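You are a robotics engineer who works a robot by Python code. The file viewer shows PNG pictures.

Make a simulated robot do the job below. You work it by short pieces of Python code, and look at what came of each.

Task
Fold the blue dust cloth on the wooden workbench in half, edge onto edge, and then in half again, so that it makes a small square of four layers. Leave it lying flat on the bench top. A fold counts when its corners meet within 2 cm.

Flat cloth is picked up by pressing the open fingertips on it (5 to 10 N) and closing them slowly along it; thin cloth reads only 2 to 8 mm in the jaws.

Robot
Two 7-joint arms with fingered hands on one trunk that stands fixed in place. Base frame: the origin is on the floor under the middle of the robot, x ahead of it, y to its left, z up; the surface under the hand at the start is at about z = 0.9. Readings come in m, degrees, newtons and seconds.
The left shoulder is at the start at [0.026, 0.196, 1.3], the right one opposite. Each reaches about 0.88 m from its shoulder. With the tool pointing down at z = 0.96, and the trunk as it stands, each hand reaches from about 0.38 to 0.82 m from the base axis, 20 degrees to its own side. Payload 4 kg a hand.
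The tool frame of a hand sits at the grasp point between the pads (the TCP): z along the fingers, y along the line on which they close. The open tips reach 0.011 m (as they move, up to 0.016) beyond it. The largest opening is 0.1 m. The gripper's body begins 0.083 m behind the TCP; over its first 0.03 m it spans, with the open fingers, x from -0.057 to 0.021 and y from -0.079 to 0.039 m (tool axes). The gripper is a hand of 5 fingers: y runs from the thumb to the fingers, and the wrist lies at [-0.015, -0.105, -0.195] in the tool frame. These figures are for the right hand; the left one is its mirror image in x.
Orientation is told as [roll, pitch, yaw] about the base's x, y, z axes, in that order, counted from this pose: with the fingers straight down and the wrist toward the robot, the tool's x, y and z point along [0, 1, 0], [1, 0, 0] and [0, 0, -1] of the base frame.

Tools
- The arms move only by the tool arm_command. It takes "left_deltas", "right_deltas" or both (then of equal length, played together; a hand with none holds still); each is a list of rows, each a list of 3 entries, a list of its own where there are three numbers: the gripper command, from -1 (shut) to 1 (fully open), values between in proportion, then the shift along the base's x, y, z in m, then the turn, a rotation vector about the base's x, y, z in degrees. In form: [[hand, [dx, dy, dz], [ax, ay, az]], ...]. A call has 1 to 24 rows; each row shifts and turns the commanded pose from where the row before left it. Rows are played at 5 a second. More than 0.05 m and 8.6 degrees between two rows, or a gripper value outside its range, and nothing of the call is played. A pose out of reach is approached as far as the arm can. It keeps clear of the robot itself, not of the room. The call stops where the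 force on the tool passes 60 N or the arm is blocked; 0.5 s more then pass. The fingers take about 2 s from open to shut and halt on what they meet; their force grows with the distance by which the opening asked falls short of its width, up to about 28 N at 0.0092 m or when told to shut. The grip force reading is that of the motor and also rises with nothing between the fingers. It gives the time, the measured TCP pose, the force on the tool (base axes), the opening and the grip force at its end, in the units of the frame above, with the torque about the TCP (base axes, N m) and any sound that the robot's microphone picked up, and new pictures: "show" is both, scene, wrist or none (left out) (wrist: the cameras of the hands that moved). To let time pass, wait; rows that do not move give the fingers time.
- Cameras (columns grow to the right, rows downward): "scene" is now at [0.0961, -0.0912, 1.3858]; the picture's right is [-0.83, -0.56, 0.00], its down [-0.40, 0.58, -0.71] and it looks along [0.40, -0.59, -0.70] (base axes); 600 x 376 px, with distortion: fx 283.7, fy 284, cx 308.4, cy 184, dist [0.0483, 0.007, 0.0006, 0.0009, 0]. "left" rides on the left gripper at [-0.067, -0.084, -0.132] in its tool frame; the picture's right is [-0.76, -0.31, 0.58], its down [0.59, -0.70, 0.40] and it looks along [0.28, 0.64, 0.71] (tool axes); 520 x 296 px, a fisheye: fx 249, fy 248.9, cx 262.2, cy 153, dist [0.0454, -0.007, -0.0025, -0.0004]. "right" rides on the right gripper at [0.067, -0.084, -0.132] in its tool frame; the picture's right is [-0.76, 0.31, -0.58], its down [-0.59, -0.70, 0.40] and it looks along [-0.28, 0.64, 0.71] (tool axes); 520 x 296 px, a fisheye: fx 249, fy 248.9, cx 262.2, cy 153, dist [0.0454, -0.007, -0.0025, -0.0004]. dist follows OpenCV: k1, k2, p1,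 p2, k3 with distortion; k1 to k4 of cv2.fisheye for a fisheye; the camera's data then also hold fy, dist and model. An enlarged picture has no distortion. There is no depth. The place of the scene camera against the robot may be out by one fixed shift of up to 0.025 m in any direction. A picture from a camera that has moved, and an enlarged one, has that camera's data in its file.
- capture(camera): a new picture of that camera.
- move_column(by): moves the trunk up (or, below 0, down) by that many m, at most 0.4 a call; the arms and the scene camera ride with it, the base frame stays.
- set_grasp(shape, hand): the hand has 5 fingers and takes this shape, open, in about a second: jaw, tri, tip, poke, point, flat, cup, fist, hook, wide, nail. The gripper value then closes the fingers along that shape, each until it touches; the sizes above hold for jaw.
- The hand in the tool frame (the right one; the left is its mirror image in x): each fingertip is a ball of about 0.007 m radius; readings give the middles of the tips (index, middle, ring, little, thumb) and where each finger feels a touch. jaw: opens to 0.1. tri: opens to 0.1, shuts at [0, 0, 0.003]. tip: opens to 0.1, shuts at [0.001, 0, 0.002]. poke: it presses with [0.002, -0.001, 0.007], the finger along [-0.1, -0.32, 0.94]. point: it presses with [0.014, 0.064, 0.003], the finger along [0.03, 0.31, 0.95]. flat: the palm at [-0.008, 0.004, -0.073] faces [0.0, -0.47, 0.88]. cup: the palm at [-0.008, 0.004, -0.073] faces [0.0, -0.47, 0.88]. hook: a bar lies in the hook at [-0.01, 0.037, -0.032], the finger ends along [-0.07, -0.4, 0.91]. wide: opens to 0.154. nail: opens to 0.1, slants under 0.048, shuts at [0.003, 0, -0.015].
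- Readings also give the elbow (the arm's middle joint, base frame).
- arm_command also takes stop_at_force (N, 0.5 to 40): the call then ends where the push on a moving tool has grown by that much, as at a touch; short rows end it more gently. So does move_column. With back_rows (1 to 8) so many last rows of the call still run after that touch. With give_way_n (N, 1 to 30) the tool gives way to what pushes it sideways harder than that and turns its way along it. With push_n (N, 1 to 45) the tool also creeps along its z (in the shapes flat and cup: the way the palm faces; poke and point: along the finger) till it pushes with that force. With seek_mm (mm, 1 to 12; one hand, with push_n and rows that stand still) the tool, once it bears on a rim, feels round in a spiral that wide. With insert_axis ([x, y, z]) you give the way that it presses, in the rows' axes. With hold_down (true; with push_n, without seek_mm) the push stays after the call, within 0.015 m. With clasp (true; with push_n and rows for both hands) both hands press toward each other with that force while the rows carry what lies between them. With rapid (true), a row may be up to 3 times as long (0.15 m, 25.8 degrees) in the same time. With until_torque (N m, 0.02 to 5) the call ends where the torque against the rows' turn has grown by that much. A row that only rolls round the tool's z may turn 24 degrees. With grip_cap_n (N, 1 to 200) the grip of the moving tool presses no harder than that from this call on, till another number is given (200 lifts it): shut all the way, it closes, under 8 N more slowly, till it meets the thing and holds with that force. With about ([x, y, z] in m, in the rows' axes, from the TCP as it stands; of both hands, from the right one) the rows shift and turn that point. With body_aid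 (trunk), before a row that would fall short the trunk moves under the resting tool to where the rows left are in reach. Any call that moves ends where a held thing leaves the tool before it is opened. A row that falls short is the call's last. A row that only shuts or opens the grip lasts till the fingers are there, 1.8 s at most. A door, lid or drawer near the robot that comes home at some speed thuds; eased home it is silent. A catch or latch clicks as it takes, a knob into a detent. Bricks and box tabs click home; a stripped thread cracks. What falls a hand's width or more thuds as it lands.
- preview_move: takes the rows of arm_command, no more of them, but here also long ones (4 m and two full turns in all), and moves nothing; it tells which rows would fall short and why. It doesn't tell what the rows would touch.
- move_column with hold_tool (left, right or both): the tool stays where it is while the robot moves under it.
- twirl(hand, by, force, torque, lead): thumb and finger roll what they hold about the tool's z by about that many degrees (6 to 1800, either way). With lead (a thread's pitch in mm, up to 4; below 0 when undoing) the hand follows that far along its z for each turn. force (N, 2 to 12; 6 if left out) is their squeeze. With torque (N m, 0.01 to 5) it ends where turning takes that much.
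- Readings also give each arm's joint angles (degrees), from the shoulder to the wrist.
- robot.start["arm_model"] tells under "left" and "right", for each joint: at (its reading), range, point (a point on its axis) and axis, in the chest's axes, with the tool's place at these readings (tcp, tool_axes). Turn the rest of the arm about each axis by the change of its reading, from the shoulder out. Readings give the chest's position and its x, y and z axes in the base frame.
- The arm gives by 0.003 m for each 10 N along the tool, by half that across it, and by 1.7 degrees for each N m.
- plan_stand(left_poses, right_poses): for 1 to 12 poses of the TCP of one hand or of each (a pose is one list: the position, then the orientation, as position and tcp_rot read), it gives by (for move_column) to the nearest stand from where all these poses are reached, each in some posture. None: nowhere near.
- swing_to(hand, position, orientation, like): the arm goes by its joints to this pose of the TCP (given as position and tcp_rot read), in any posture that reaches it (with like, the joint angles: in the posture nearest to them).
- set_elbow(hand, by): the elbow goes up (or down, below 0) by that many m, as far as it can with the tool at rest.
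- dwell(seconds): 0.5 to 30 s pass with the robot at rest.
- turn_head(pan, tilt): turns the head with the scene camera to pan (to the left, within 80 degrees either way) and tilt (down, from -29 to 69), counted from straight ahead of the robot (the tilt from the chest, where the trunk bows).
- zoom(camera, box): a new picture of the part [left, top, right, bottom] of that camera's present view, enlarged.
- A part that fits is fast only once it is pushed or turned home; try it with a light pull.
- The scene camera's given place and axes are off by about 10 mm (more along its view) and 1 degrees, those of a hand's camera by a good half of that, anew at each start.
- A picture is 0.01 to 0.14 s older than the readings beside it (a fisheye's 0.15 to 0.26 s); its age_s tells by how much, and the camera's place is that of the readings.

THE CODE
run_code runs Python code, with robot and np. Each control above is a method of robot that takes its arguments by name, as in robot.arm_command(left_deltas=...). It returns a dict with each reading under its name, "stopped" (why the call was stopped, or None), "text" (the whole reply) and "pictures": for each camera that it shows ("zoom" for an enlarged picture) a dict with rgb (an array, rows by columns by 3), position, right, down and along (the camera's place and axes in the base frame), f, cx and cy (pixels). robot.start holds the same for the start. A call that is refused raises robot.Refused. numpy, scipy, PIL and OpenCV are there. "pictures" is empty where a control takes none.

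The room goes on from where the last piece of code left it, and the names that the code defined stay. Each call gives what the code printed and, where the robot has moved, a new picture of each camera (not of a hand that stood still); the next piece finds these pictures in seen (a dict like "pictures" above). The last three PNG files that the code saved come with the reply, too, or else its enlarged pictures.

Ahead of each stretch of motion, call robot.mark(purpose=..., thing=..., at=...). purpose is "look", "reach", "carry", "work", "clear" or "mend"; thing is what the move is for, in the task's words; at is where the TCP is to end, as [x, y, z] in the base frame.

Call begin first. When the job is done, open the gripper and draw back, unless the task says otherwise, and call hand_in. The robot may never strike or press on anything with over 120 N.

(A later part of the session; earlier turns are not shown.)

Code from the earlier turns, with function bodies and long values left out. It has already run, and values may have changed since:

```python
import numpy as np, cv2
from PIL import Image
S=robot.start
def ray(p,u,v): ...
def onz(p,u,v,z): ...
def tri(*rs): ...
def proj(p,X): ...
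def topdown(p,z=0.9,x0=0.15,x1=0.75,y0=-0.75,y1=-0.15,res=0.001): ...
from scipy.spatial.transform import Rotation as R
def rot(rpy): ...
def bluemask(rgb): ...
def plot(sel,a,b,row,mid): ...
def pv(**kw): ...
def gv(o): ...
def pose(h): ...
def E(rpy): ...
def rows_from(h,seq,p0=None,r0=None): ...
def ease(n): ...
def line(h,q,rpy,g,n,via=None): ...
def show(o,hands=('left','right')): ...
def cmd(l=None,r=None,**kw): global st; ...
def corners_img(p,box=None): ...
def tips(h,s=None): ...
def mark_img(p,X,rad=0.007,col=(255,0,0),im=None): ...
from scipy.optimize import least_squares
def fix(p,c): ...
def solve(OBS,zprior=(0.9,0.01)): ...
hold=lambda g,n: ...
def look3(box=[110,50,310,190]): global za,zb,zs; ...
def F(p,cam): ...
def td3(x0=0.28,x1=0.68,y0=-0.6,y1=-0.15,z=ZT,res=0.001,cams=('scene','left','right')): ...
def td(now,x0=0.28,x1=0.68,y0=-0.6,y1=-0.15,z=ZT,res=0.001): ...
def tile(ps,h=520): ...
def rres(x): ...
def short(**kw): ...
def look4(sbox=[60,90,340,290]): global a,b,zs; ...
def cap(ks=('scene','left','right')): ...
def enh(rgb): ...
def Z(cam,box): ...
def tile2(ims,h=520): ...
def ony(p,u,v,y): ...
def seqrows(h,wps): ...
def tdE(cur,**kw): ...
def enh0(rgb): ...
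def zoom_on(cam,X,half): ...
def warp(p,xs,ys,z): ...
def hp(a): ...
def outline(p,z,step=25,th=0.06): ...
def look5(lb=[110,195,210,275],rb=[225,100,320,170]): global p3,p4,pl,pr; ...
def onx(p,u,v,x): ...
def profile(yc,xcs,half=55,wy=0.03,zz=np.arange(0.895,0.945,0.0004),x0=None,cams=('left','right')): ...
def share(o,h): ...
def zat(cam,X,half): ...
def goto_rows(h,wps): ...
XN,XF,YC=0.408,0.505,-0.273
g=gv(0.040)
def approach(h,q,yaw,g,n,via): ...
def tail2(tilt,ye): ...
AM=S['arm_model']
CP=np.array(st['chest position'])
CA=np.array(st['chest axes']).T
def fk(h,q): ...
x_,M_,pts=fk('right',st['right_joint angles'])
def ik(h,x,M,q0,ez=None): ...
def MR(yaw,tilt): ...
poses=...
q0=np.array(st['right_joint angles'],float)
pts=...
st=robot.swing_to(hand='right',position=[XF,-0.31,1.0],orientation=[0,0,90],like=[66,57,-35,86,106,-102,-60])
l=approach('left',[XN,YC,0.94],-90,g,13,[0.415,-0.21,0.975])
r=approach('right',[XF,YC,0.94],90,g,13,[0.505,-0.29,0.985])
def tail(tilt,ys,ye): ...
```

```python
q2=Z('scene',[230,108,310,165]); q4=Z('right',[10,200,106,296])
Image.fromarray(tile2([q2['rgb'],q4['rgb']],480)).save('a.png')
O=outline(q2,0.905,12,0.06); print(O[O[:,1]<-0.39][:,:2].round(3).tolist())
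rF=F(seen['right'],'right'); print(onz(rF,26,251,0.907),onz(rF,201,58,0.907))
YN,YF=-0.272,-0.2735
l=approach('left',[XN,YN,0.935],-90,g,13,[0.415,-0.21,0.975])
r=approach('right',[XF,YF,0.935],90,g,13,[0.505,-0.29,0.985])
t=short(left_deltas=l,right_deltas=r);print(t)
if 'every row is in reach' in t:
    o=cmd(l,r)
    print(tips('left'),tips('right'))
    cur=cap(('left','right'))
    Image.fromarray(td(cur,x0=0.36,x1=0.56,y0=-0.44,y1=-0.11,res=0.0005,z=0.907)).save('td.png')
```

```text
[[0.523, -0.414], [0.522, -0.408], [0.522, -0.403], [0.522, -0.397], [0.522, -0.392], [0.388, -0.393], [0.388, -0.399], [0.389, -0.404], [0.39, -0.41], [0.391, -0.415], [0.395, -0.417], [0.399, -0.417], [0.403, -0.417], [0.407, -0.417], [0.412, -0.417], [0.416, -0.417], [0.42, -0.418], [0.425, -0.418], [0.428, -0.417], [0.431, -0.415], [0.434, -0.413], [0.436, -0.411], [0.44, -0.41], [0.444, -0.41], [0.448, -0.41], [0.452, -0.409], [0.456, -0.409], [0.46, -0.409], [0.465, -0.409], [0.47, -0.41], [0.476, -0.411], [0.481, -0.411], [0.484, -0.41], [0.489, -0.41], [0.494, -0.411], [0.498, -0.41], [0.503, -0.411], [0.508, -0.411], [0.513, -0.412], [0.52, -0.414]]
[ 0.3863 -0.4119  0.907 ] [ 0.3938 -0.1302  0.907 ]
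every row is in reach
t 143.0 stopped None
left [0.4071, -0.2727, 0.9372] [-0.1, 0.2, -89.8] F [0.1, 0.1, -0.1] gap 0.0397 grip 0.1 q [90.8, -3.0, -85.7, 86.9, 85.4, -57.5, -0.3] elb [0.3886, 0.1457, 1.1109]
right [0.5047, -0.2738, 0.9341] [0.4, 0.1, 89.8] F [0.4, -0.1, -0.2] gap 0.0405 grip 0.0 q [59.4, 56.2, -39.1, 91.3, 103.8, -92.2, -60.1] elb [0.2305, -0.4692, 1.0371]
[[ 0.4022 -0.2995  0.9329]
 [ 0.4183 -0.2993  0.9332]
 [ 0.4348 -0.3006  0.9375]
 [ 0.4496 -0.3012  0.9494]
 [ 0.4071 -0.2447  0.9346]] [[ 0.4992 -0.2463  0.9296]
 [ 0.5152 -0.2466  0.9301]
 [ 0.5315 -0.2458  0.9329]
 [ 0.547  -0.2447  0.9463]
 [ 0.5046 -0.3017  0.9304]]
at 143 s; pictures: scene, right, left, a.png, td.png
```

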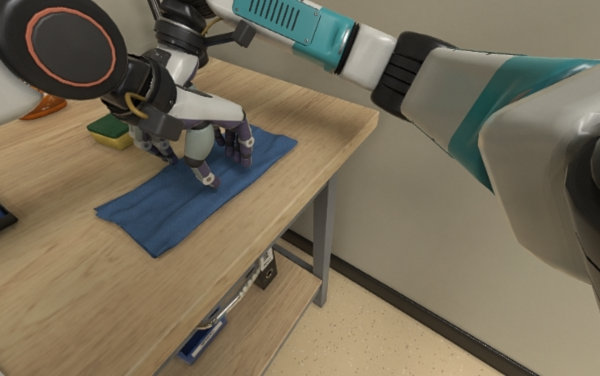

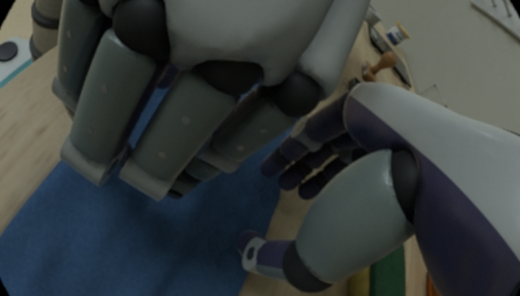

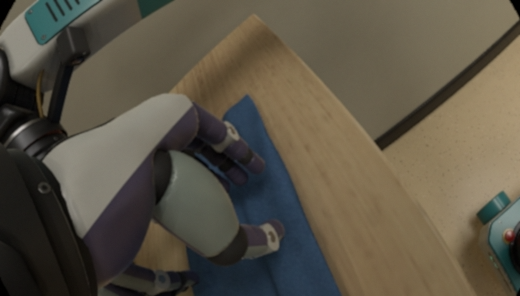

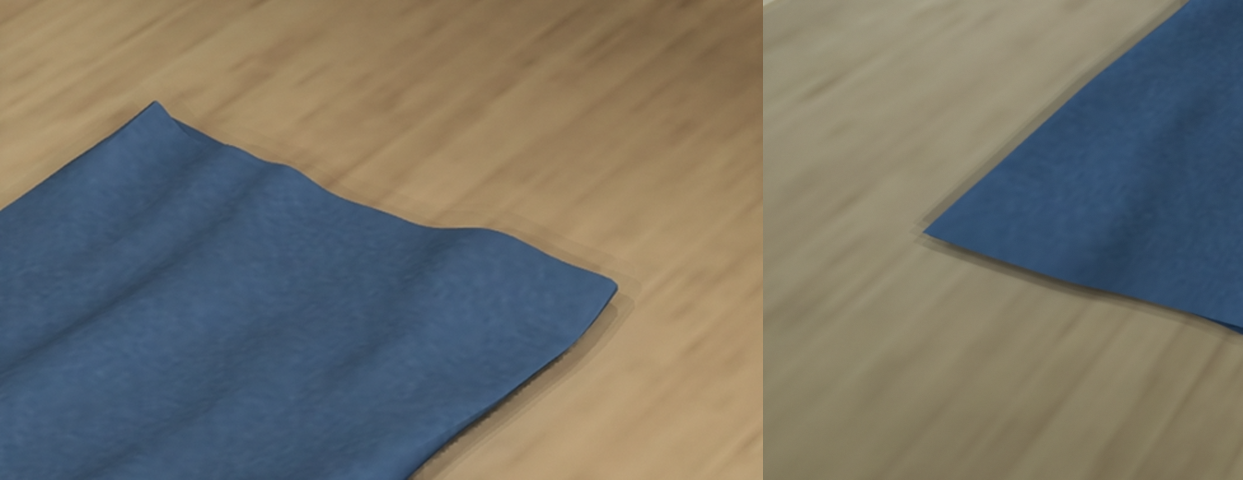

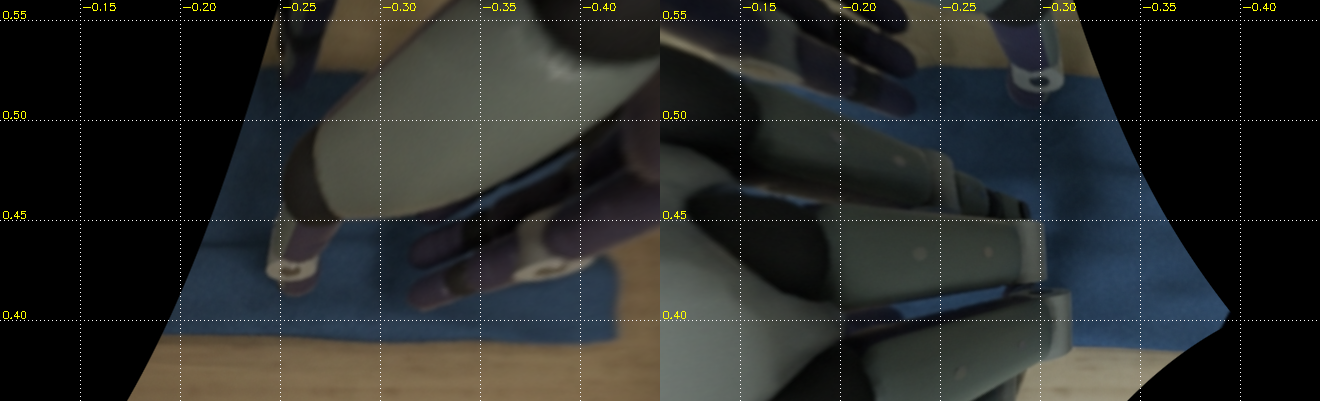

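```python
def ER(yaw,tilt): return R.from_rotvec([tilt,0,0],degrees=True)*E([0,0,yaw])
l=rows_from('left',[(g,[XN,YN,z],ER(-90,-0.4)) for z in (0.928,0.921,0.9155)])
r=rows_from('right',[(g,[XF,YF,z],ER(90,0.9)) for z in (0.927,0.921,0.9155)])
o=cmd(l,r)
if not o['stopped']: o=cmd(hold(g,4),hold(g,4),push_n=8,grip_cap_n=14)
def shy(o): return [round(o[h+'_wrist_torque'][0]/max(o[h+'_contact_force'][2],1),3) for h in ('left','right')]
print(o['left_wrist_torque'],o['right_wrist_torque'],shy(o),tips('left'),tips('right'))
```

```text
t 144.0 stopped None
left [0.408, -0.2723, 0.9153] [-0.2, -0.6, -90.3] F [-0.3, 0.1, 0.5] gap 0.0397 grip 0.0 q [89.0, -2.4, -87.7, 86.9, 84.7, -54.7, -1.6] elb [0.3887, 0.1544, 1.102]
right [0.5059, -0.2731, 0.9151] [-0.2, -0.9, 89.8] F [0.0, -0.3, 0.6] gap 0.0405 grip 0.0 q [56.9, 56.2, -39.0, 90.8, 103.5, -89.9, -62.3] elb [0.2271, -0.4715, 1.0267]
t 145.2 stopped None
left [0.4053, -0.2718, 0.9131] [-0.1, -0.6, -90.3] F [0.0, 0.0, 8.7] gap 0.0407 grip 0.1 q [88.5, -2.5, -87.9, 86.7, 84.2, -54.5, -1.6] elb [0.3872, 0.152, 1.1002]
right [0.5053, -0.2725, 0.9121] [-0.5, -0.7, 89.7] F [-2.1, -1.6, 8.3] gap 0.0418 grip 0.0 q [56.6, 56.1, -39.1, 91.0, 103.0, -89.5, -62.4] elb [0.2249, -0.4717, 1.0292]
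[0.24, -0.01, -0.02] [-0.21, 0.01, 0.03] [0.028, -0.025] [[ 0.4002 -0.2986  0.9092]
 [ 0.4163 -0.2986  0.9095]
 [ 0.4328 -0.2999  0.9137]
 [ 0.4476 -0.3005  0.9257]
 [ 0.4055 -0.2438  0.9101]] [[ 0.4999 -0.2449  0.9079]
 [ 0.5159 -0.2453  0.9086]
 [ 0.5322 -0.2445  0.9117]
 [ 0.5474 -0.2437  0.9253]
 [ 0.5033 -0.3018  0.9081]]
at 145 s; pictures: scene, right, left
```

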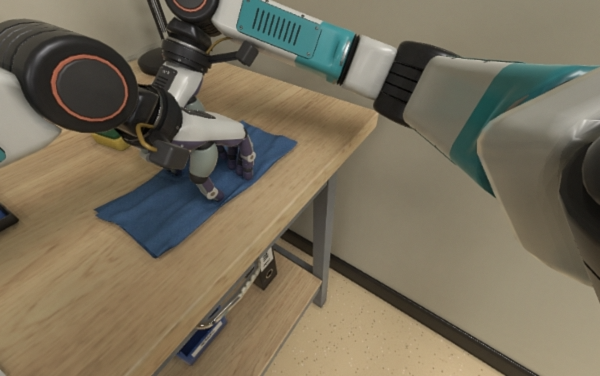

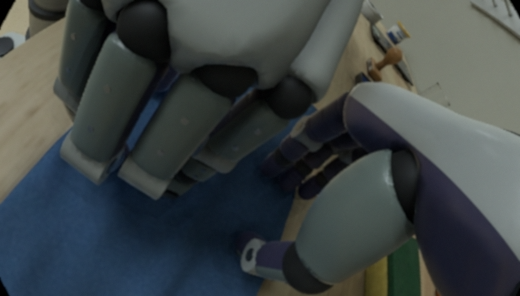

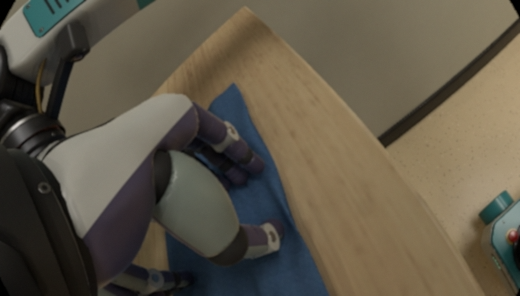

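```python
o=cmd([[g,[0,0,0],[1.0,0,0]]]+hold(g,2),[[g,[0,0,0],[-0.9,0,0]]]+hold(g,2),push_n=8)
print(o['left_wrist_torque'],o['right_wrist_torque'],shy(o),tips('left'),tips('right'))
```

```text
t 146.0 stopped None
left [0.4053, -0.2718, 0.9133] [0.0, 0.1, -90.3] F [-1.0, 0.0, 8.4] gap 0.0395 grip 0.1 q [88.9, -2.9, -88.1, 86.4, 84.3, -55.1, -1.4] elb [0.3879, 0.1466, 1.1033]
right [0.5051, -0.2728, 0.912] [-0.5, 0.1, 89.8] F [0.4, -0.6, 6.5] gap 0.0408 grip 0.1 q [56.8, 56.1, -39.3, 91.2, 102.6, -89.9, -62.4] elb [0.2249, -0.4717, 1.0292]
[0.1, -0.02, 0.02] [-0.04, -0.01, -0.01] [0.012, -0.006] [[ 0.4002 -0.2986  0.9091]
 [ 0.4163 -0.2986  0.9094]
 [ 0.4328 -0.2999  0.9137]
 [ 0.4475 -0.3006  0.9257]
 [ 0.4052 -0.2443  0.9105]] [[ 0.4996 -0.2453  0.9074]
 [ 0.5156 -0.2456  0.9081]
 [ 0.5319 -0.2448  0.9112]
 [ 0.5472 -0.2437  0.9248]
 [ 0.5049 -0.3014  0.909 ]]
at 146 s; pictures: scene
```

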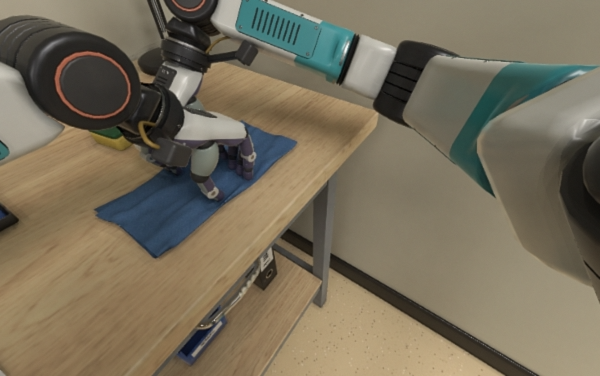

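```python
robot.mark(purpose='work',thing='pinch up the middle line of the blue dust cloth for the second fold',at=[XF,YF,0.912])
def ends():
    out=[]
    for box in ([80,185,200,275],[215,105,315,175]):
        out.append(Z('scene',box))
    return out
e0=ends()
ops=[0.036,0.032,0.028,0.024,0.020]
o=cmd([[gv(a),[0,0,0],[0.25 if i==0 else 0,0,0]] for i,a in enumerate(ops)],[[gv(a),[0,0,0],[0,0,0]] for a in ops],push_n=8)
print(o['left_wrist_torque'],o['right_wrist_torque'],shy(o),tips('left'),tips('right'))
pl=Z('left',[190,100,370,280]); pr=Z('right',[170,116,350,296]); p3=Z('scene',[80,100,320,270])
Image.fromarray(tile2([p['rgb'] for p in (pl,pr)])).save('a.png')
Image.fromarray(cv2.resize(p3['rgb'],None,fx=1.5,fy=1.5,interpolation=cv2.INTER_CUBIC)).save('b.png')
Image.fromarray(np.hstack([td({'scene':seen['scene']},x0=0.35,x1=0.57,y0=-0.45,y1=-0.1,res=0.0006,z=0.905),td(cap(('scene',)),x0=0.35,x1=0.57,y0=-0.45,y1=-0.1,res=0.0006,z=0.905)])).save('td.png')
```

```text
t 147.9 stopped None
left [0.4082, -0.2731, 0.9095] [-0.1, 0.0, -90.3] F [0.5, -0.7, 9.5] gap 0.0172 grip 1.0 q [88.6, -2.9, -88.0, 86.2, 84.2, -54.8, -1.8] elb [0.3873, 0.1458, 1.1012]
right [0.5065, -0.2703, 0.912] [-0.7, -0.4, 90.1] F [-0.6, 1.9, 9.3] gap 0.0168 grip 1.3 q [56.5, 56.0, -39.1, 91.1, 102.8, -89.5, -62.8] elb [0.2263, -0.4712, 1.0284]
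[-0.09, -0.02, 0.03] [0.11, -0.05, 0.0] [-0.009, 0.012] [[ 0.4014 -0.2865  0.9073]
 [ 0.4194 -0.2882  0.9066]
 [ 0.4359 -0.2842  0.9102]
 [ 0.4508 -0.2875  0.9216]
 [ 0.4068 -0.2619  0.9084]] [[ 0.5007 -0.2567  0.909 ]
 [ 0.5178 -0.2565  0.9091]
 [ 0.5335 -0.2587  0.9112]
 [ 0.5491 -0.2584  0.9233]
 [ 0.5057 -0.2808  0.9111]]
at 148 s; pictures: scene, right, left, a.png, b.png, td.png
```

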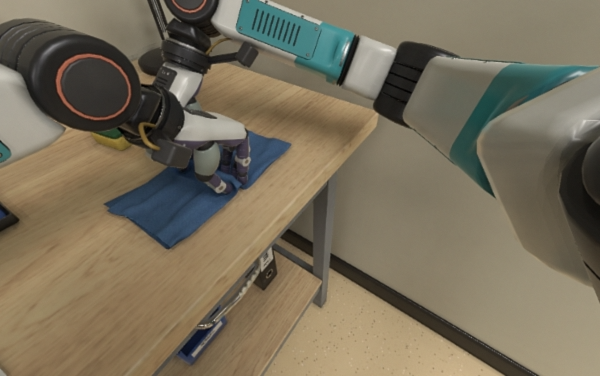

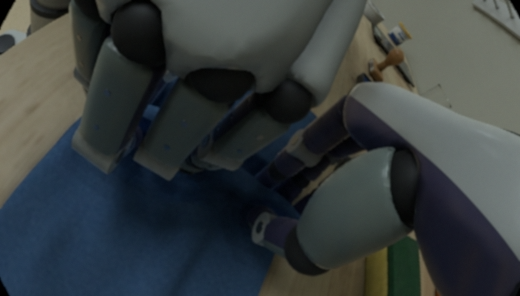

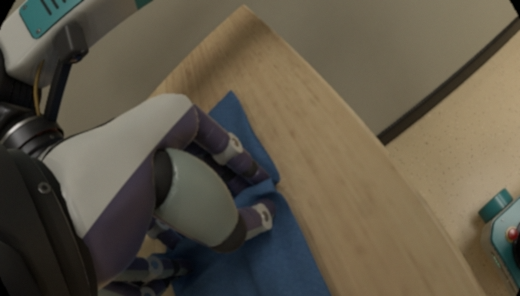

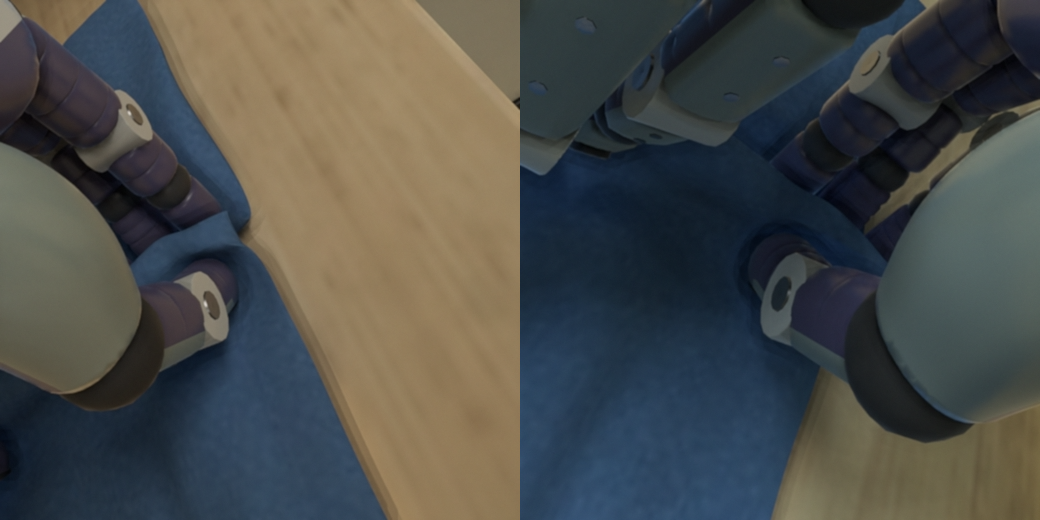

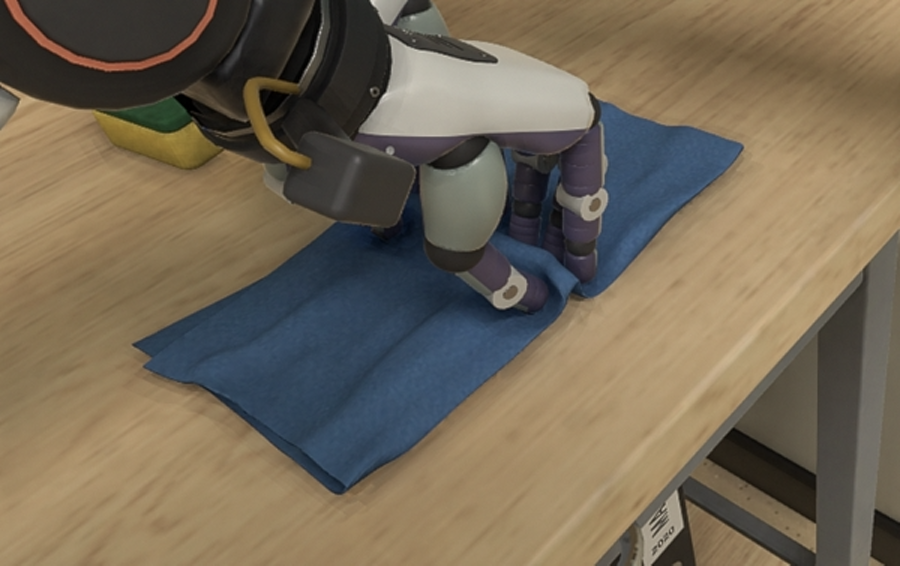

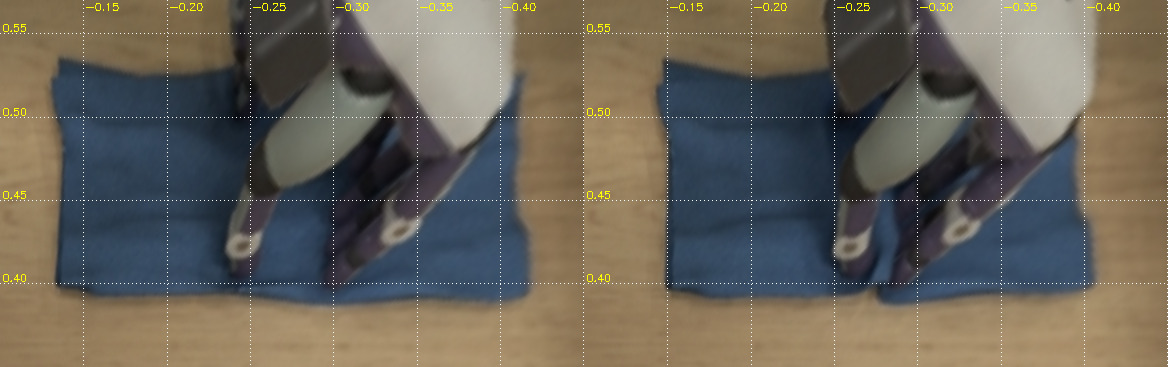

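```python
ops=[0.013,0.009,0.005,0.001,0,0]
o=cmd([[gv(a),[0,0,0],[0,0,0]] for a in ops],[[gv(a),[0,0,0],[0,0,0]] for a in ops],push_n=6)
print(o['left_fingertips'],o['right_fingertips'])
if not o['stopped']:
    robot.mark(purpose='work',thing='lift the blue dust cloth by its middle line',at=[XF,YC,0.955])
    l=rows_from('left',[(-1,[XN,YC,z],ER(-90,0)) for z in (0.919,0.929,0.941,0.955)])
    r=rows_from('right',[(-1,[XF+0.001,YC,z],ER(90,0)) for z in (0.92,0.93,0.942,0.955)])
    o=cmd(l,r)
pl=Z('left',[170,80,386,296]); pr=Z('right',[130,80,346,296]); p3=Z('scene',[100,80,320,250])
Image.fromarray(tile2([p['rgb'] for p in (pl,pr)])).save('a.png')
Image.fromarray(cv2.resize(p3['rgb'],None,fx=1.5,fy=1.5,interpolation=cv2.INTER_CUBIC)).save('b.png')
```

```text
t 150.1 stopped None
left [0.408, -0.2726, 0.9095] [-0.1, 0.1, -90.4] F [0.0, -1.8, 6.5] gap 0.0073 grip 13.9 q [88.7, -2.9, -88.0, 86.3, 84.3, -55.1, -1.8] elb [0.3849, 0.1506, 1.0992]
right [0.5051, -0.2723, 0.9113] [-0.5, -0.3, 90.1] F [-0.4, 2.5, 6.9] gap 0.0059 grip 13.8 q [56.6, 56.0, -39.2, 91.1, 102.7, -89.6, -62.8] elb [0.2263, -0.4712, 1.0284]
[[-0.0057, 0.01, 0.0027], [0.0108, 0.0101, 0.0022], [0.0281, 0.006, 0.0007], [0.0433, 0.0077, -0.0123], [-0.0005, -0.005, 0.0001]] [[0.0067, 0.0105, 0.0034], [-0.0115, 0.0094, 0.0014], [-0.0271, 0.0051, 0.0004], [-0.0428, 0.0074, -0.0122], [0.0008, -0.0054, 0.0001]]
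t 151.4 stopped None
left [0.4082, -0.2701, 0.9526] [-0.2, 0.6, -89.8] F [1.6, 0.2, -0.5] gap 0.0037 grip 13.8 q [93.3, -2.8, -86.0, 86.8, 87.9, -57.5, -0.3] elb [0.39, 0.1489, 1.1304]
right [0.5065, -0.2743, 0.9508] [0.4, 0.3, 89.8] F [-1.6, -0.2, -0.4] gap 0.0056 grip 14.2 q [61.2, 55.3, -38.6, 90.8, 103.7, -94.3, -59.0] elb [0.2349, -0.4635, 1.0386]
at 151 s; pictures: scene, right, left, a.png, b.png
```

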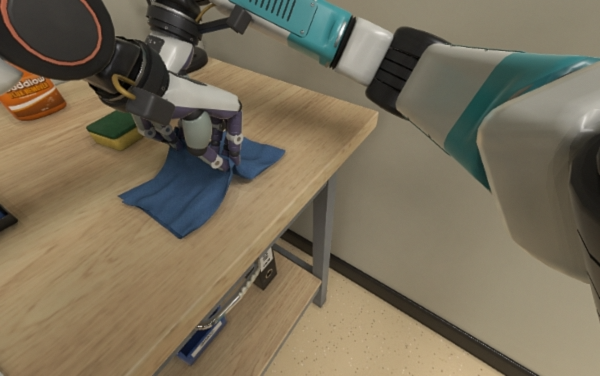

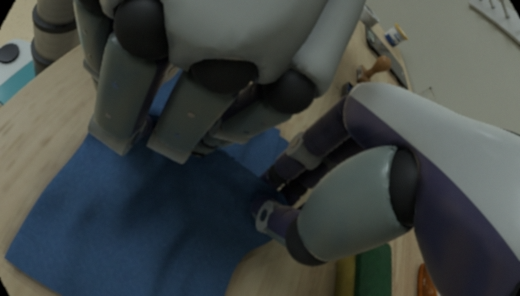

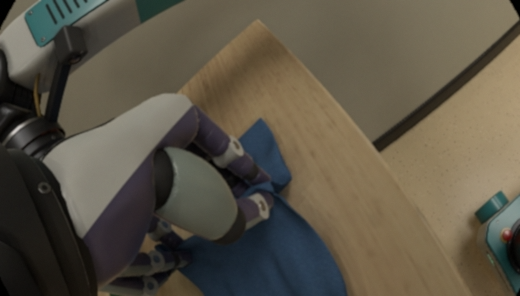

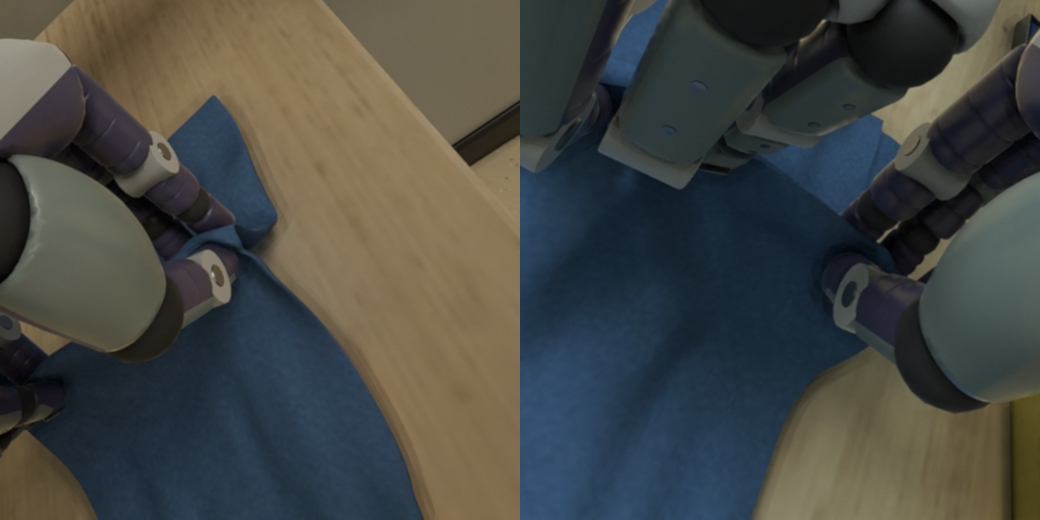

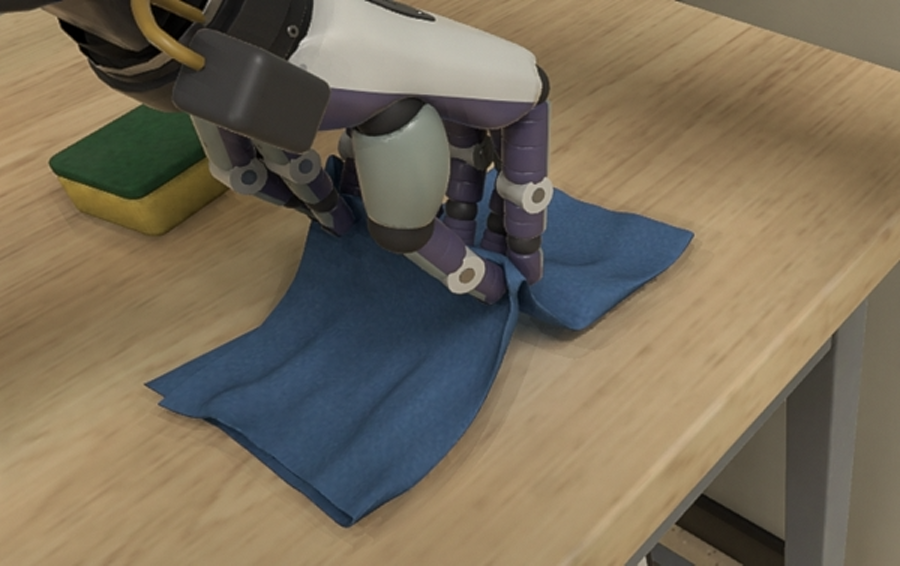

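```python
from PIL import Image
now=cap()
show(st)
print(st['text'])
s=F(now['scene'],'scene')
z1=zoom_on('scene',[0.46,-0.27,0.93],90)
Image.fromarray(tile2([now['left']['rgb'],now['right']['rgb']],h=500)).save('hands.png')
Image.fromarray(tile2([now['scene']['rgb'],z1['rgb']],h=640)).save('sc.png')
```

```text
t 151.4 stopped None
left [0.4082, -0.2701, 0.9526] [-0.2, 0.6, -89.8] F [1.6, 0.2, -0.5] gap 0.0037 grip 13.8 q [93.3, -2.8, -86.0, 86.8, 87.9, -57.5, -0.3] elb [0.39, 0.1489, 1.1304]
right [0.5065, -0.2743, 0.9508] [0.4, 0.3, 89.8] F [-1.6, -0.2, -0.4] gap 0.0056 grip 14.2 q [61.2, 55.3, -38.6, 90.8, 103.7, -94.3, -59.0] elb [0.2349, -0.4635, 1.0386]
time_s: 151.4
left_position: [0.4082, -0.2701, 0.9526]
left_tcp_rot: [-0.2, 0.6, -89.8]
left_contact_force: [1.6, 0.2, -0.5]
left_wrist_torque: [0.01, 0.0, -0.01]
left_finger_gap: 0.0037
left_grip_force: 13.8
left_shape: jaw
left_fingertips: [[-0.0057, 0.01, 0.0027], [0.0108, 0.0094, 0.0042], [0.0282, 0.0048, -0.0001], [0.0417, 0.0056, -0.0118], [-0.0007, -0.0053, 0.0016]]
left_joint angles: [93.3, -2.8, -86.0, 86.8, 87.9, -57.5, -0.3]
left_elbow: [0.39, 0.1489, 1.1304]
right_position: [0.5065, -0.2743, 0.9508]
right_tcp_rot: [0.4, 0.3, 89.8]
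right_contact_force: [-1.6, -0.2, -0.4]
right_wrist_torque: [-0.01, 0.02, 0.01]
right_finger_gap: 0.0056
right_grip_force: 14.2
right_shape: jaw
right_fingertips: [[0.0067, 0.0105, 0.0034], [-0.0111, 0.0082, 0.003], [-0.0279, 0.0031, 0.0005], [-0.0422, 0.0062, -0.0121], [0.0007, -0.0038, 0.0003]]
right_joint angles: [61.2, 55.3, -38.6, 90.8, 103.7, -94.3, -59.0]
right_elbow: [0.2349, -0.4635, 1.0386]
left joints allow a turn about the tool's z of: [60.0, -100.0]
right joints allow a turn about the tool's z of: [70.0, -120.0]
trunk travel left (down, up): [-0.337, 0.409]
chest position: [0.0292, -0.001, 1.1416]
chest axes: [[0.9955, -0.0012, -0.0947], [0.0012, 1.0, 0.0001], [0.0947, -0.0003, 0.9955]]
head pan, tilt: [-55.8, 44.7]
at 151 s; pictures: hands.png
```

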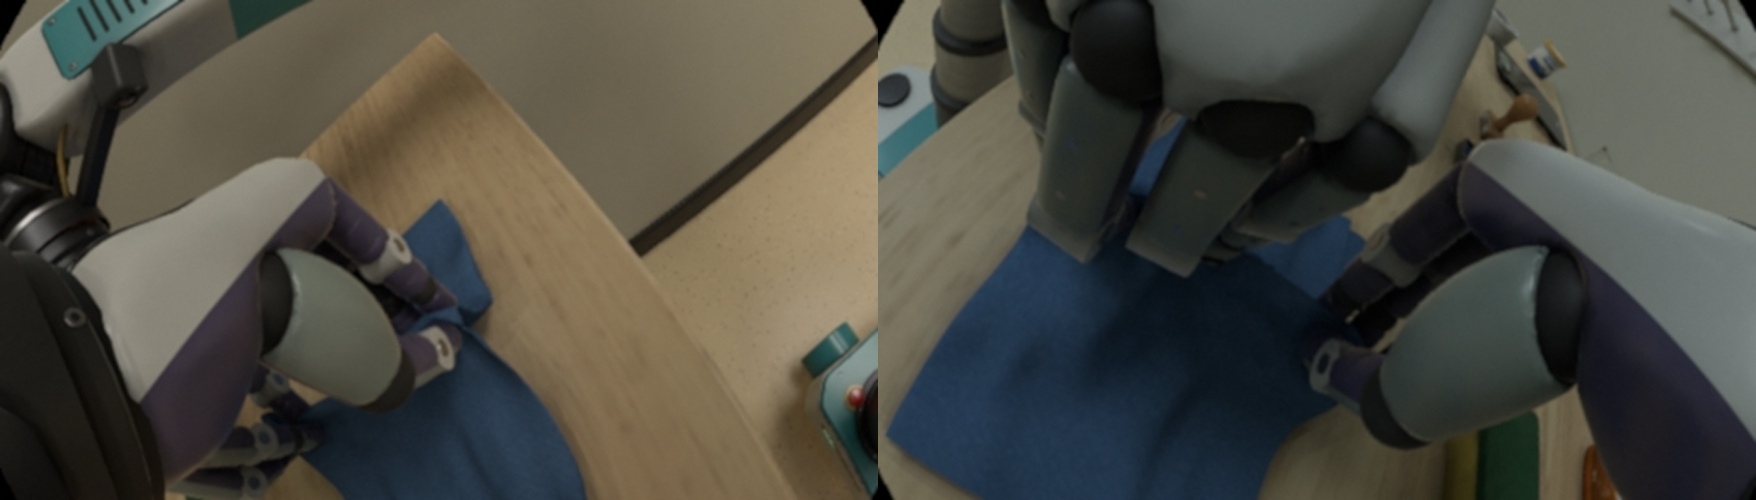

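View sc.png

```text
The path sc.png is not an absolute path, it should start with `/`. Maybe you meant /sc.png?
```

```python
import os
print(os.getcwd())
Image.fromarray(tile2([now['scene']['rgb'],z1['rgb']],h=600)).save('sc2.png')
print(tile2([now['scene']['rgb'],z1['rgb']],h=600).shape)
```

```text
/workdir/runs/start0
(600, 1911, 3)
at 151 s; pictures: sc2.png
```

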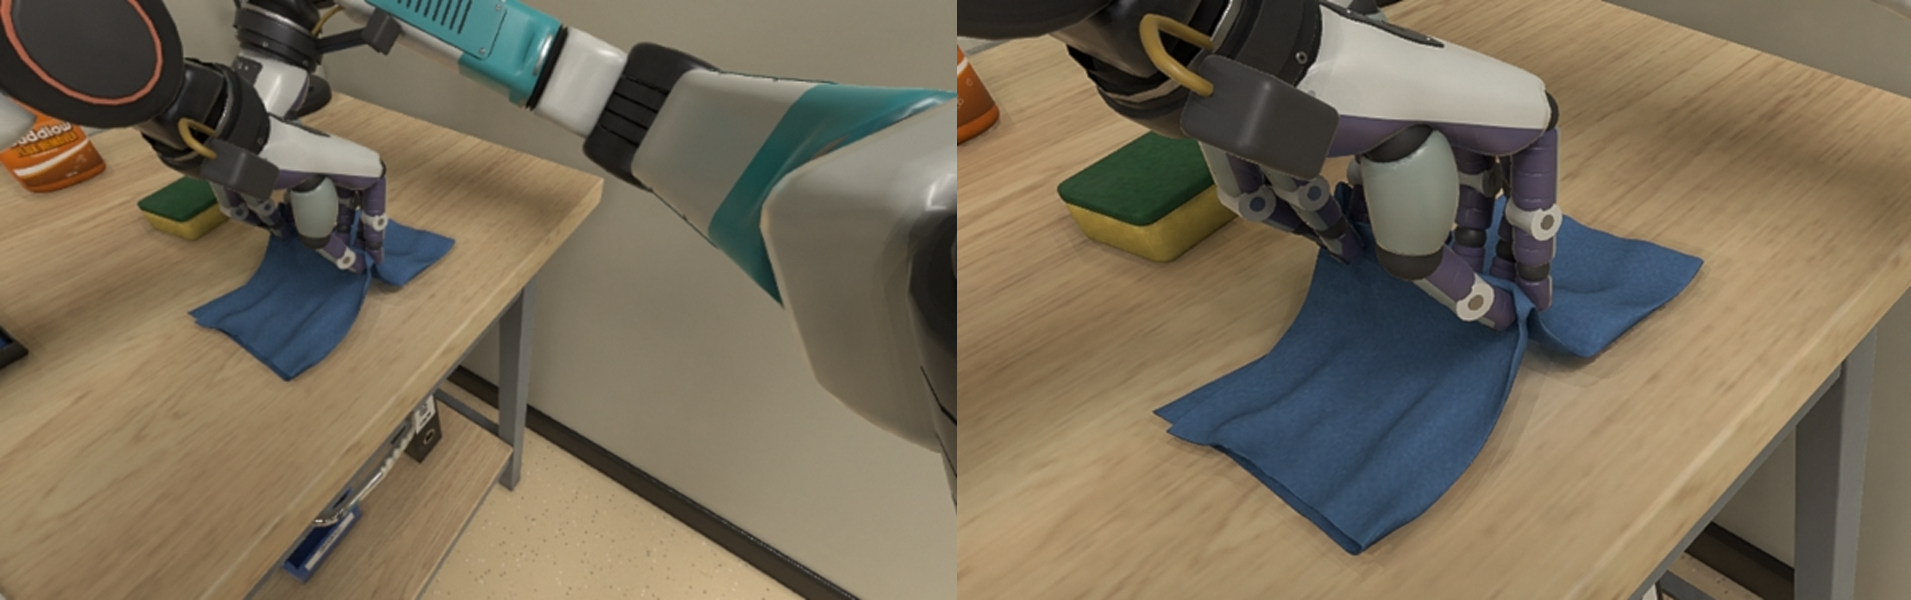

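```python
pl,rl=pose('left'); pr,rr=pose('right')
tl=np.array([0.4045,-0.271,1.045]); tr=np.array([0.5015,-0.273,1.045])
n=8
S=lambda s:3*s*s-2*s**3
Lr=rows_from('left',[(-1,pl+(tl-pl)*S((i+1)/n),ER(-90,0)) for i in range(n)])
Rr=rows_from('right',[(-1,pr+(tr-pr)*S((i+1)/n),ER(90,0)) for i in range(n)])
print(short(left_deltas=Lr,right_deltas=Rr))
```

```text
every row is in reach
at 151 s; pictures: scene
```

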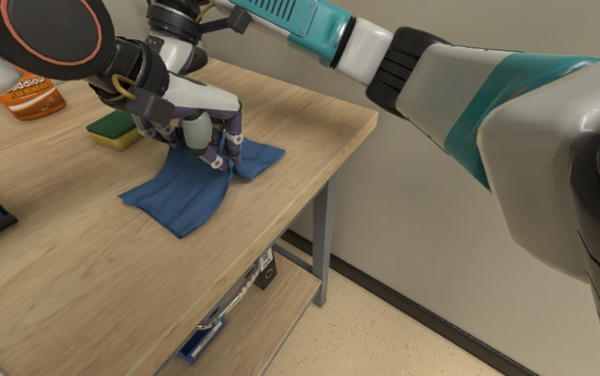

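```python
robot.mark(purpose='work',thing='blue dust cloth (second fold: lift by the middle line)',at=[0.4045,-0.271,1.045])
o=cmd(Lr,Rr)
now=cap()
z1=zoom_on('scene',[0.45,-0.27,0.98],80)
Image.fromarray(tile2([now['left']['rgb'],now['right']['rgb']],h=500)).save('hands.png')
Image.fromarray(tile2([z1['rgb']],h=800)).save('sc2.png')
```

```text
t 153.5 stopped None
left [0.403, -0.2722, 1.0455] [0.1, 0.1, -90.3] F [2.9, -0.4, -0.5] gap 0.0056 grip 13.8 q [106.4, -3.1, -84.9, 84.8, 101.4, -58.5, -1.6] elb [0.3828, 0.1483, 1.2067]
right [0.5035, -0.2724, 1.0452] [0.0, 0.1, 89.9] F [-2.3, 1.1, -0.4] gap 0.0056 grip 13.7 q [72.6, 53.6, -37.0, 89.1, 107.6, -103.1, -51.7] elb [0.2576, -0.4621, 1.0764]
at 154 s; pictures: scene, right, left, hands.png, sc2.png
```

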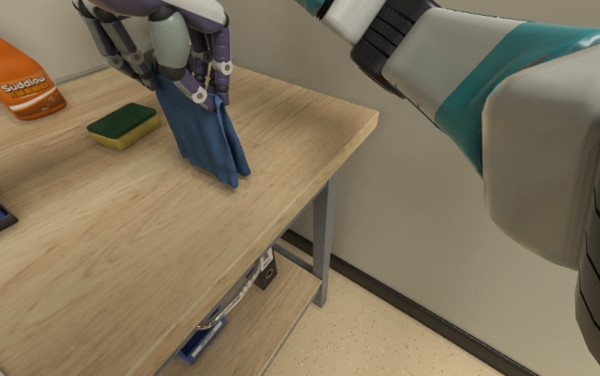

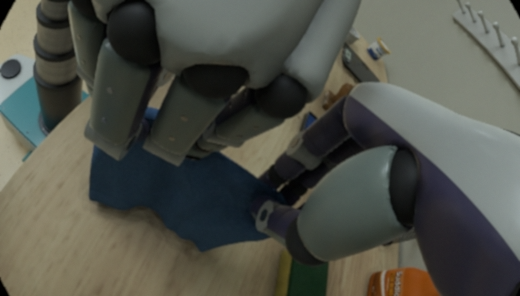

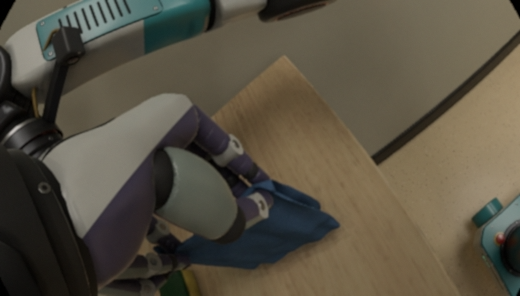

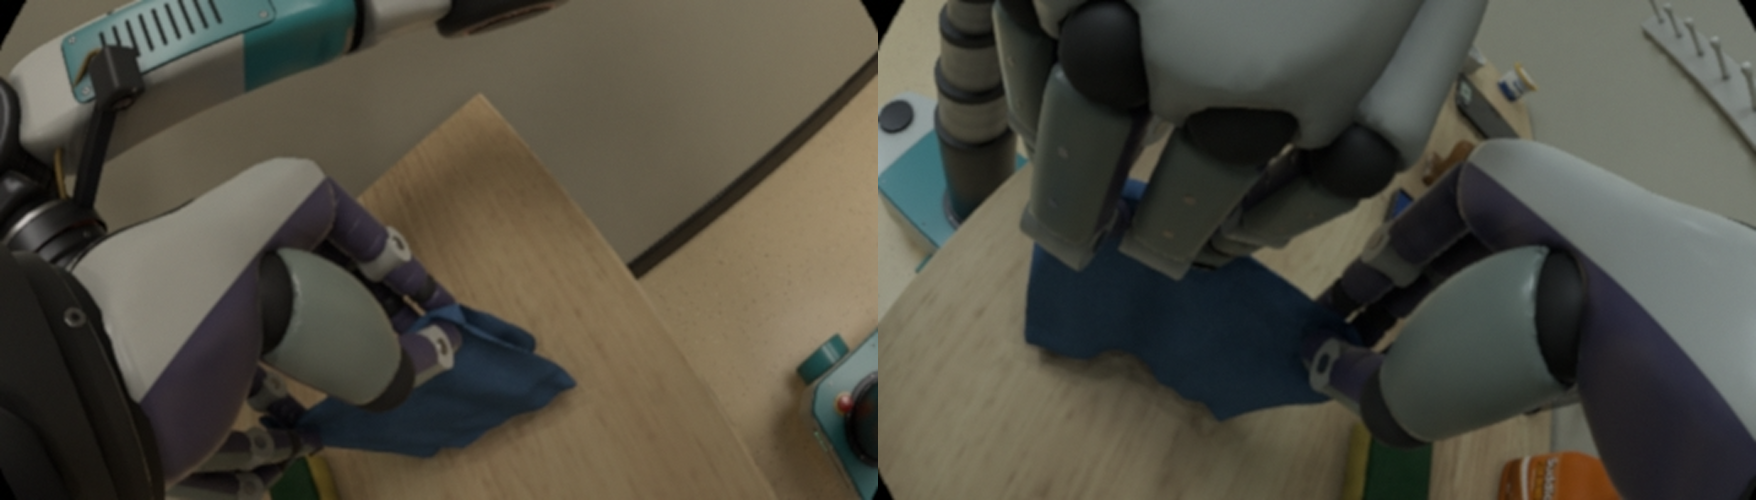

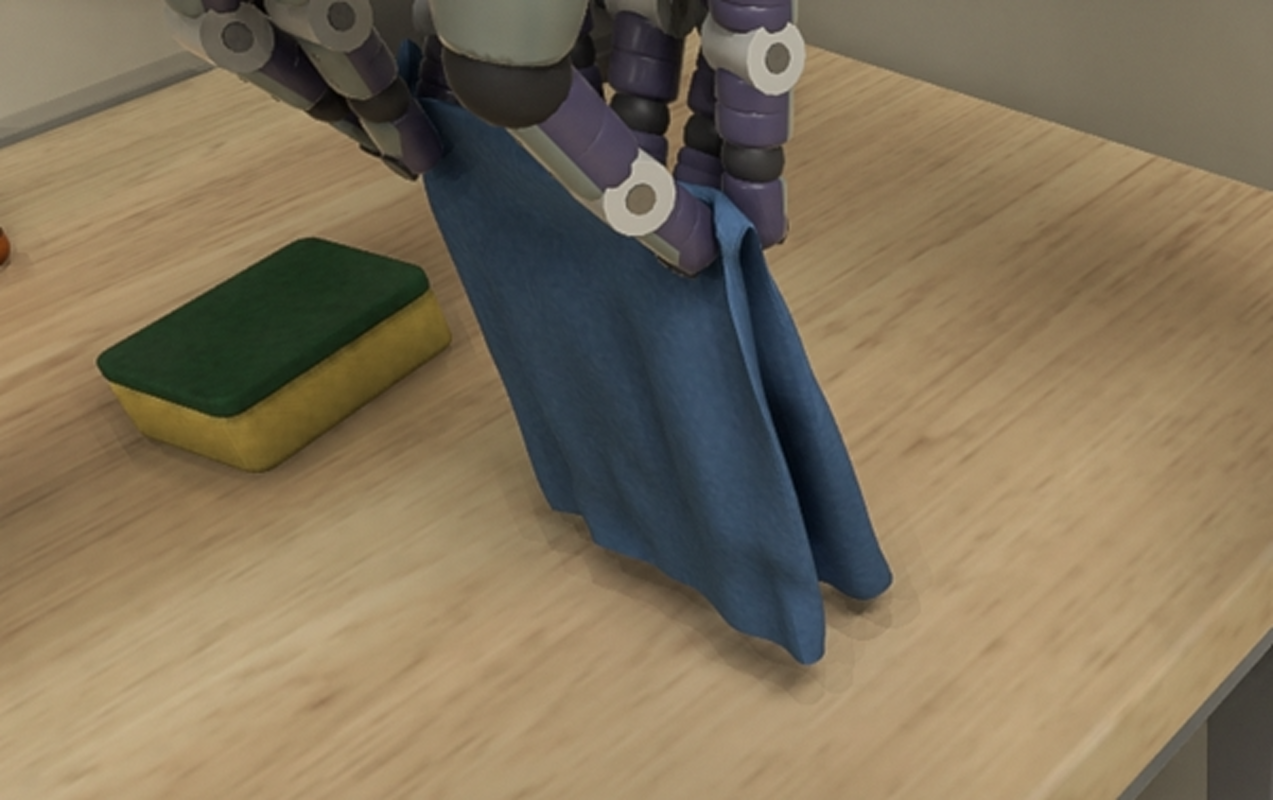

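```python
zs=zoom_on('scene',[0.44,-0.27,0.93],45)
zl=zoom_on('left',[0.40,-0.27,0.94],50)
zr=zoom_on('right',[0.46,-0.27,0.92],90)
print(zs['rgb'].shape,zl['rgb'].shape,zr['rgb'].shape)
Image.fromarray(enh(zs['rgb']) if False else zs['rgb']).save('a.png')
Image.fromarray(enh(zl['rgb'])).save('b.png')
Image.fromarray(enh(zr['rgb'])).save('c.png')
```

```text
(377, 600, 3) (520, 520, 3) (520, 520, 3)
at 156 s; pictures: a.png, b.png, c.png
```

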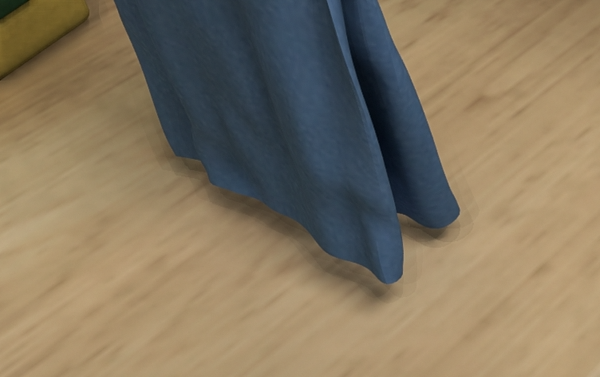

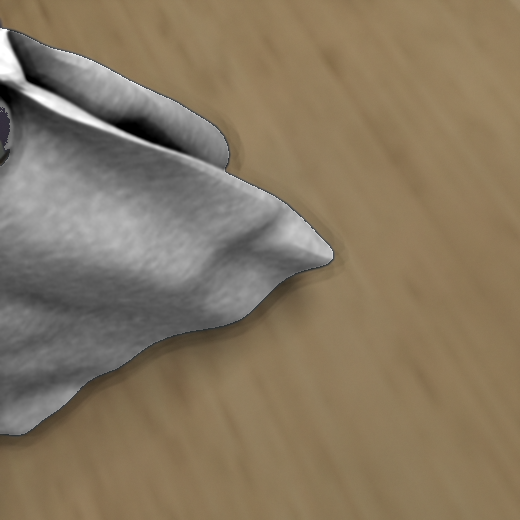

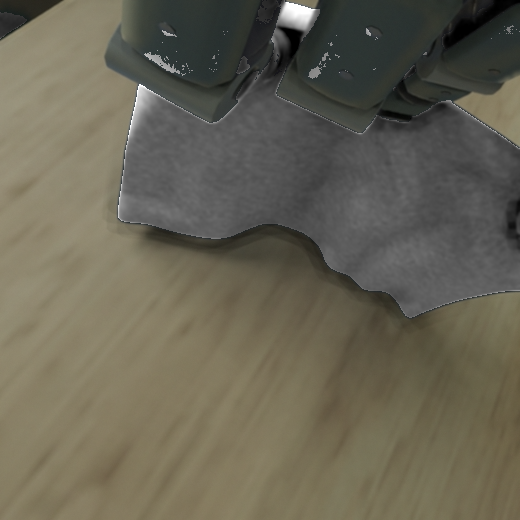

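```python
print('L near', tri(ray(zs,394,282),ray(zl,333,258)))
print('R near', tri(ray(zs,456,216),ray(zl,228,150)), tri(ray(zs,456,216),ray(zr,119,219)))
for z in (0.905,0.91,0.915,0.92):
    print(z,'L far',onz(zs,176,156,z).round(3),'R far',onz(zr,409,317,z).round(3),'R near',onz(zr,119,219,z).round(3))
print(ony(zs,176,156,-0.262) if 'ony' in globals() else '')
```

```text
L near (array([ 0.3871, -0.2607,  0.9219]), [0.00014928690013324785, 0.00014928690013342222])
R near (array([ 0.3972, -0.2998,  0.916 ]), [0.0013526037853181698, 0.001352603785318116]) (array([ 0.3973, -0.3046,  0.9138]), [0.002354682770446887, 0.002354682770446929])
0.905 L far [ 0.524 -0.274  0.905] R far [ 0.523 -0.285  0.905] R near [ 0.394 -0.305  0.905]
0.91 L far [ 0.518 -0.271  0.91 ] R far [ 0.521 -0.286  0.91 ] R near [ 0.395 -0.306  0.91 ]
0.915 L far [ 0.512 -0.268  0.915] R far [ 0.52  -0.287  0.915] R near [ 0.396 -0.307  0.915]
0.92 L far [ 0.505 -0.265  0.92 ] R far [ 0.518 -0.288  0.92 ] R near [ 0.397 -0.308  0.92 ]
[ 0.5002 -0.262   0.9242]
at 156 s; pictures: none, as the robot has not moved
```

```python
pl,rl=pose('left'); pr,rr=pose('right')
def plan_air(y1,tilt,z1=1.048,n=10):
    seqL=[];seqR=[]
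    for i in range(n):
        s=S((i+1)/n)
        y=-0.2723+(y1+0.2723)*s; z=1.0453+(z1-1.0453)*min(1,2*s); t=tilt*s
        seqL.append((-1,[pl[0]+0.0005*s,y,z],ER(-90,t))); seqR.append((-1,[pr[0]-0.0005*s,y,z],ER(90,t)))
    return seqL,seqR
prof=[(0.008,1.040),(0.02,1.031),(0.034,1.024),(0.048,1.017),(0.062,1.009),(0.076,0.999),(0.09,0.987),(0.104,0.974),(0.118,0.961),(0.132,0.949),(0.146,0.938),(0.16,0.930),(0.172,0.925),(0.18,0.923)]
def plan_lay(y1,tilt,xl,xr):
    return [(-1,[xl,y1-s,z],ER(-90,tilt)) for s,z in prof],[(-1,[xr,y1-s,z],ER(90,tilt)) for s,z in prof]
for y1,tilt in [(-0.05,33),(-0.04,35),(-0.06,32),(-0.07,30)]:
    aL,aR=plan_air(y1,tilt); bL,bR=plan_lay(y1,tilt,pl[0]+0.0005,pr[0]-0.0005)
    print(y1,tilt,short(left_deltas=rows_from('left',aL+bL),right_deltas=rows_from('right',aR+bR)))
```

```text
-0.05 33 every row is in reach
-0.04 35 every row is in reach
-0.06 32 every row is in reach
-0.07 30 every row is in reach
at 156 s; pictures: scene
```

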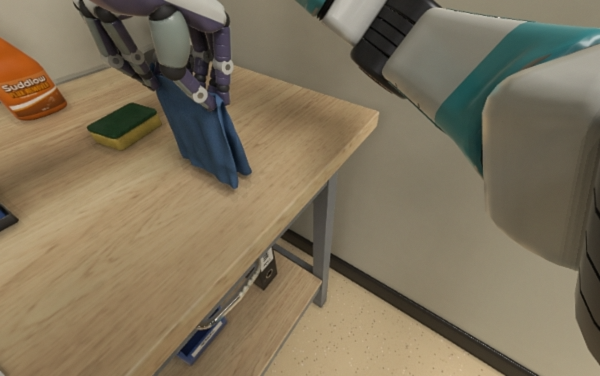

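```python
robot.mark(purpose='look',thing='blue dust cloth (place where it is laid down)',at=[0.403,-0.272,1.045])
o=robot.turn_head(pan=-22,tilt=45); st=o
pl,rl=pose('left'); pr,rr=pose('right')
Y1=-0.05; TILT=33
aL,aR=plan_air(Y1,TILT); bL,bR=plan_lay(Y1,TILT,pl[0]+0.0005,pr[0]-0.0005)
robot.mark(purpose='work',thing='blue dust cloth (second fold: lay the two halves down together)',at=[0.4035,-0.23,0.923])
k=5
o=cmd(rows_from('left',aL+bL[:k]),rows_from('right',aR+bR[:k]))
now=cap()
z1=zoom_on('scene',[0.45,-0.09,0.95],75)
Image.fromarray(tile2([now['left']['rgb'],now['right']['rgb']],h=500)).save('hands.png')
Image.fromarray(tile2([z1['rgb']],h=800)).save('sc2.png')
```

```text
t 161.3 stopped None
left [0.4035, -0.1144, 1.0065] [0.2, 32.9, -89.7] F [2.0, 0.2, 0.0] gap 0.005 grip 13.7 q [112.6, 3.1, -93.7, 92.5, 106.9, -82.5, -1.5] elb [0.3764, 0.1827, 1.2389]
right [0.5021, -0.1102, 1.0075] [-0.2, -33.0, 90.4] F [-2.0, -0.4, -0.1] gap 0.0057 grip 13.9 q [51.7, 43.8, -28.5, 97.4, 118.0, -76.0, -53.1] elb [0.2557, -0.4242, 0.9788]
at 161 s; pictures: scene, right, left, hands.png, sc2.png
```

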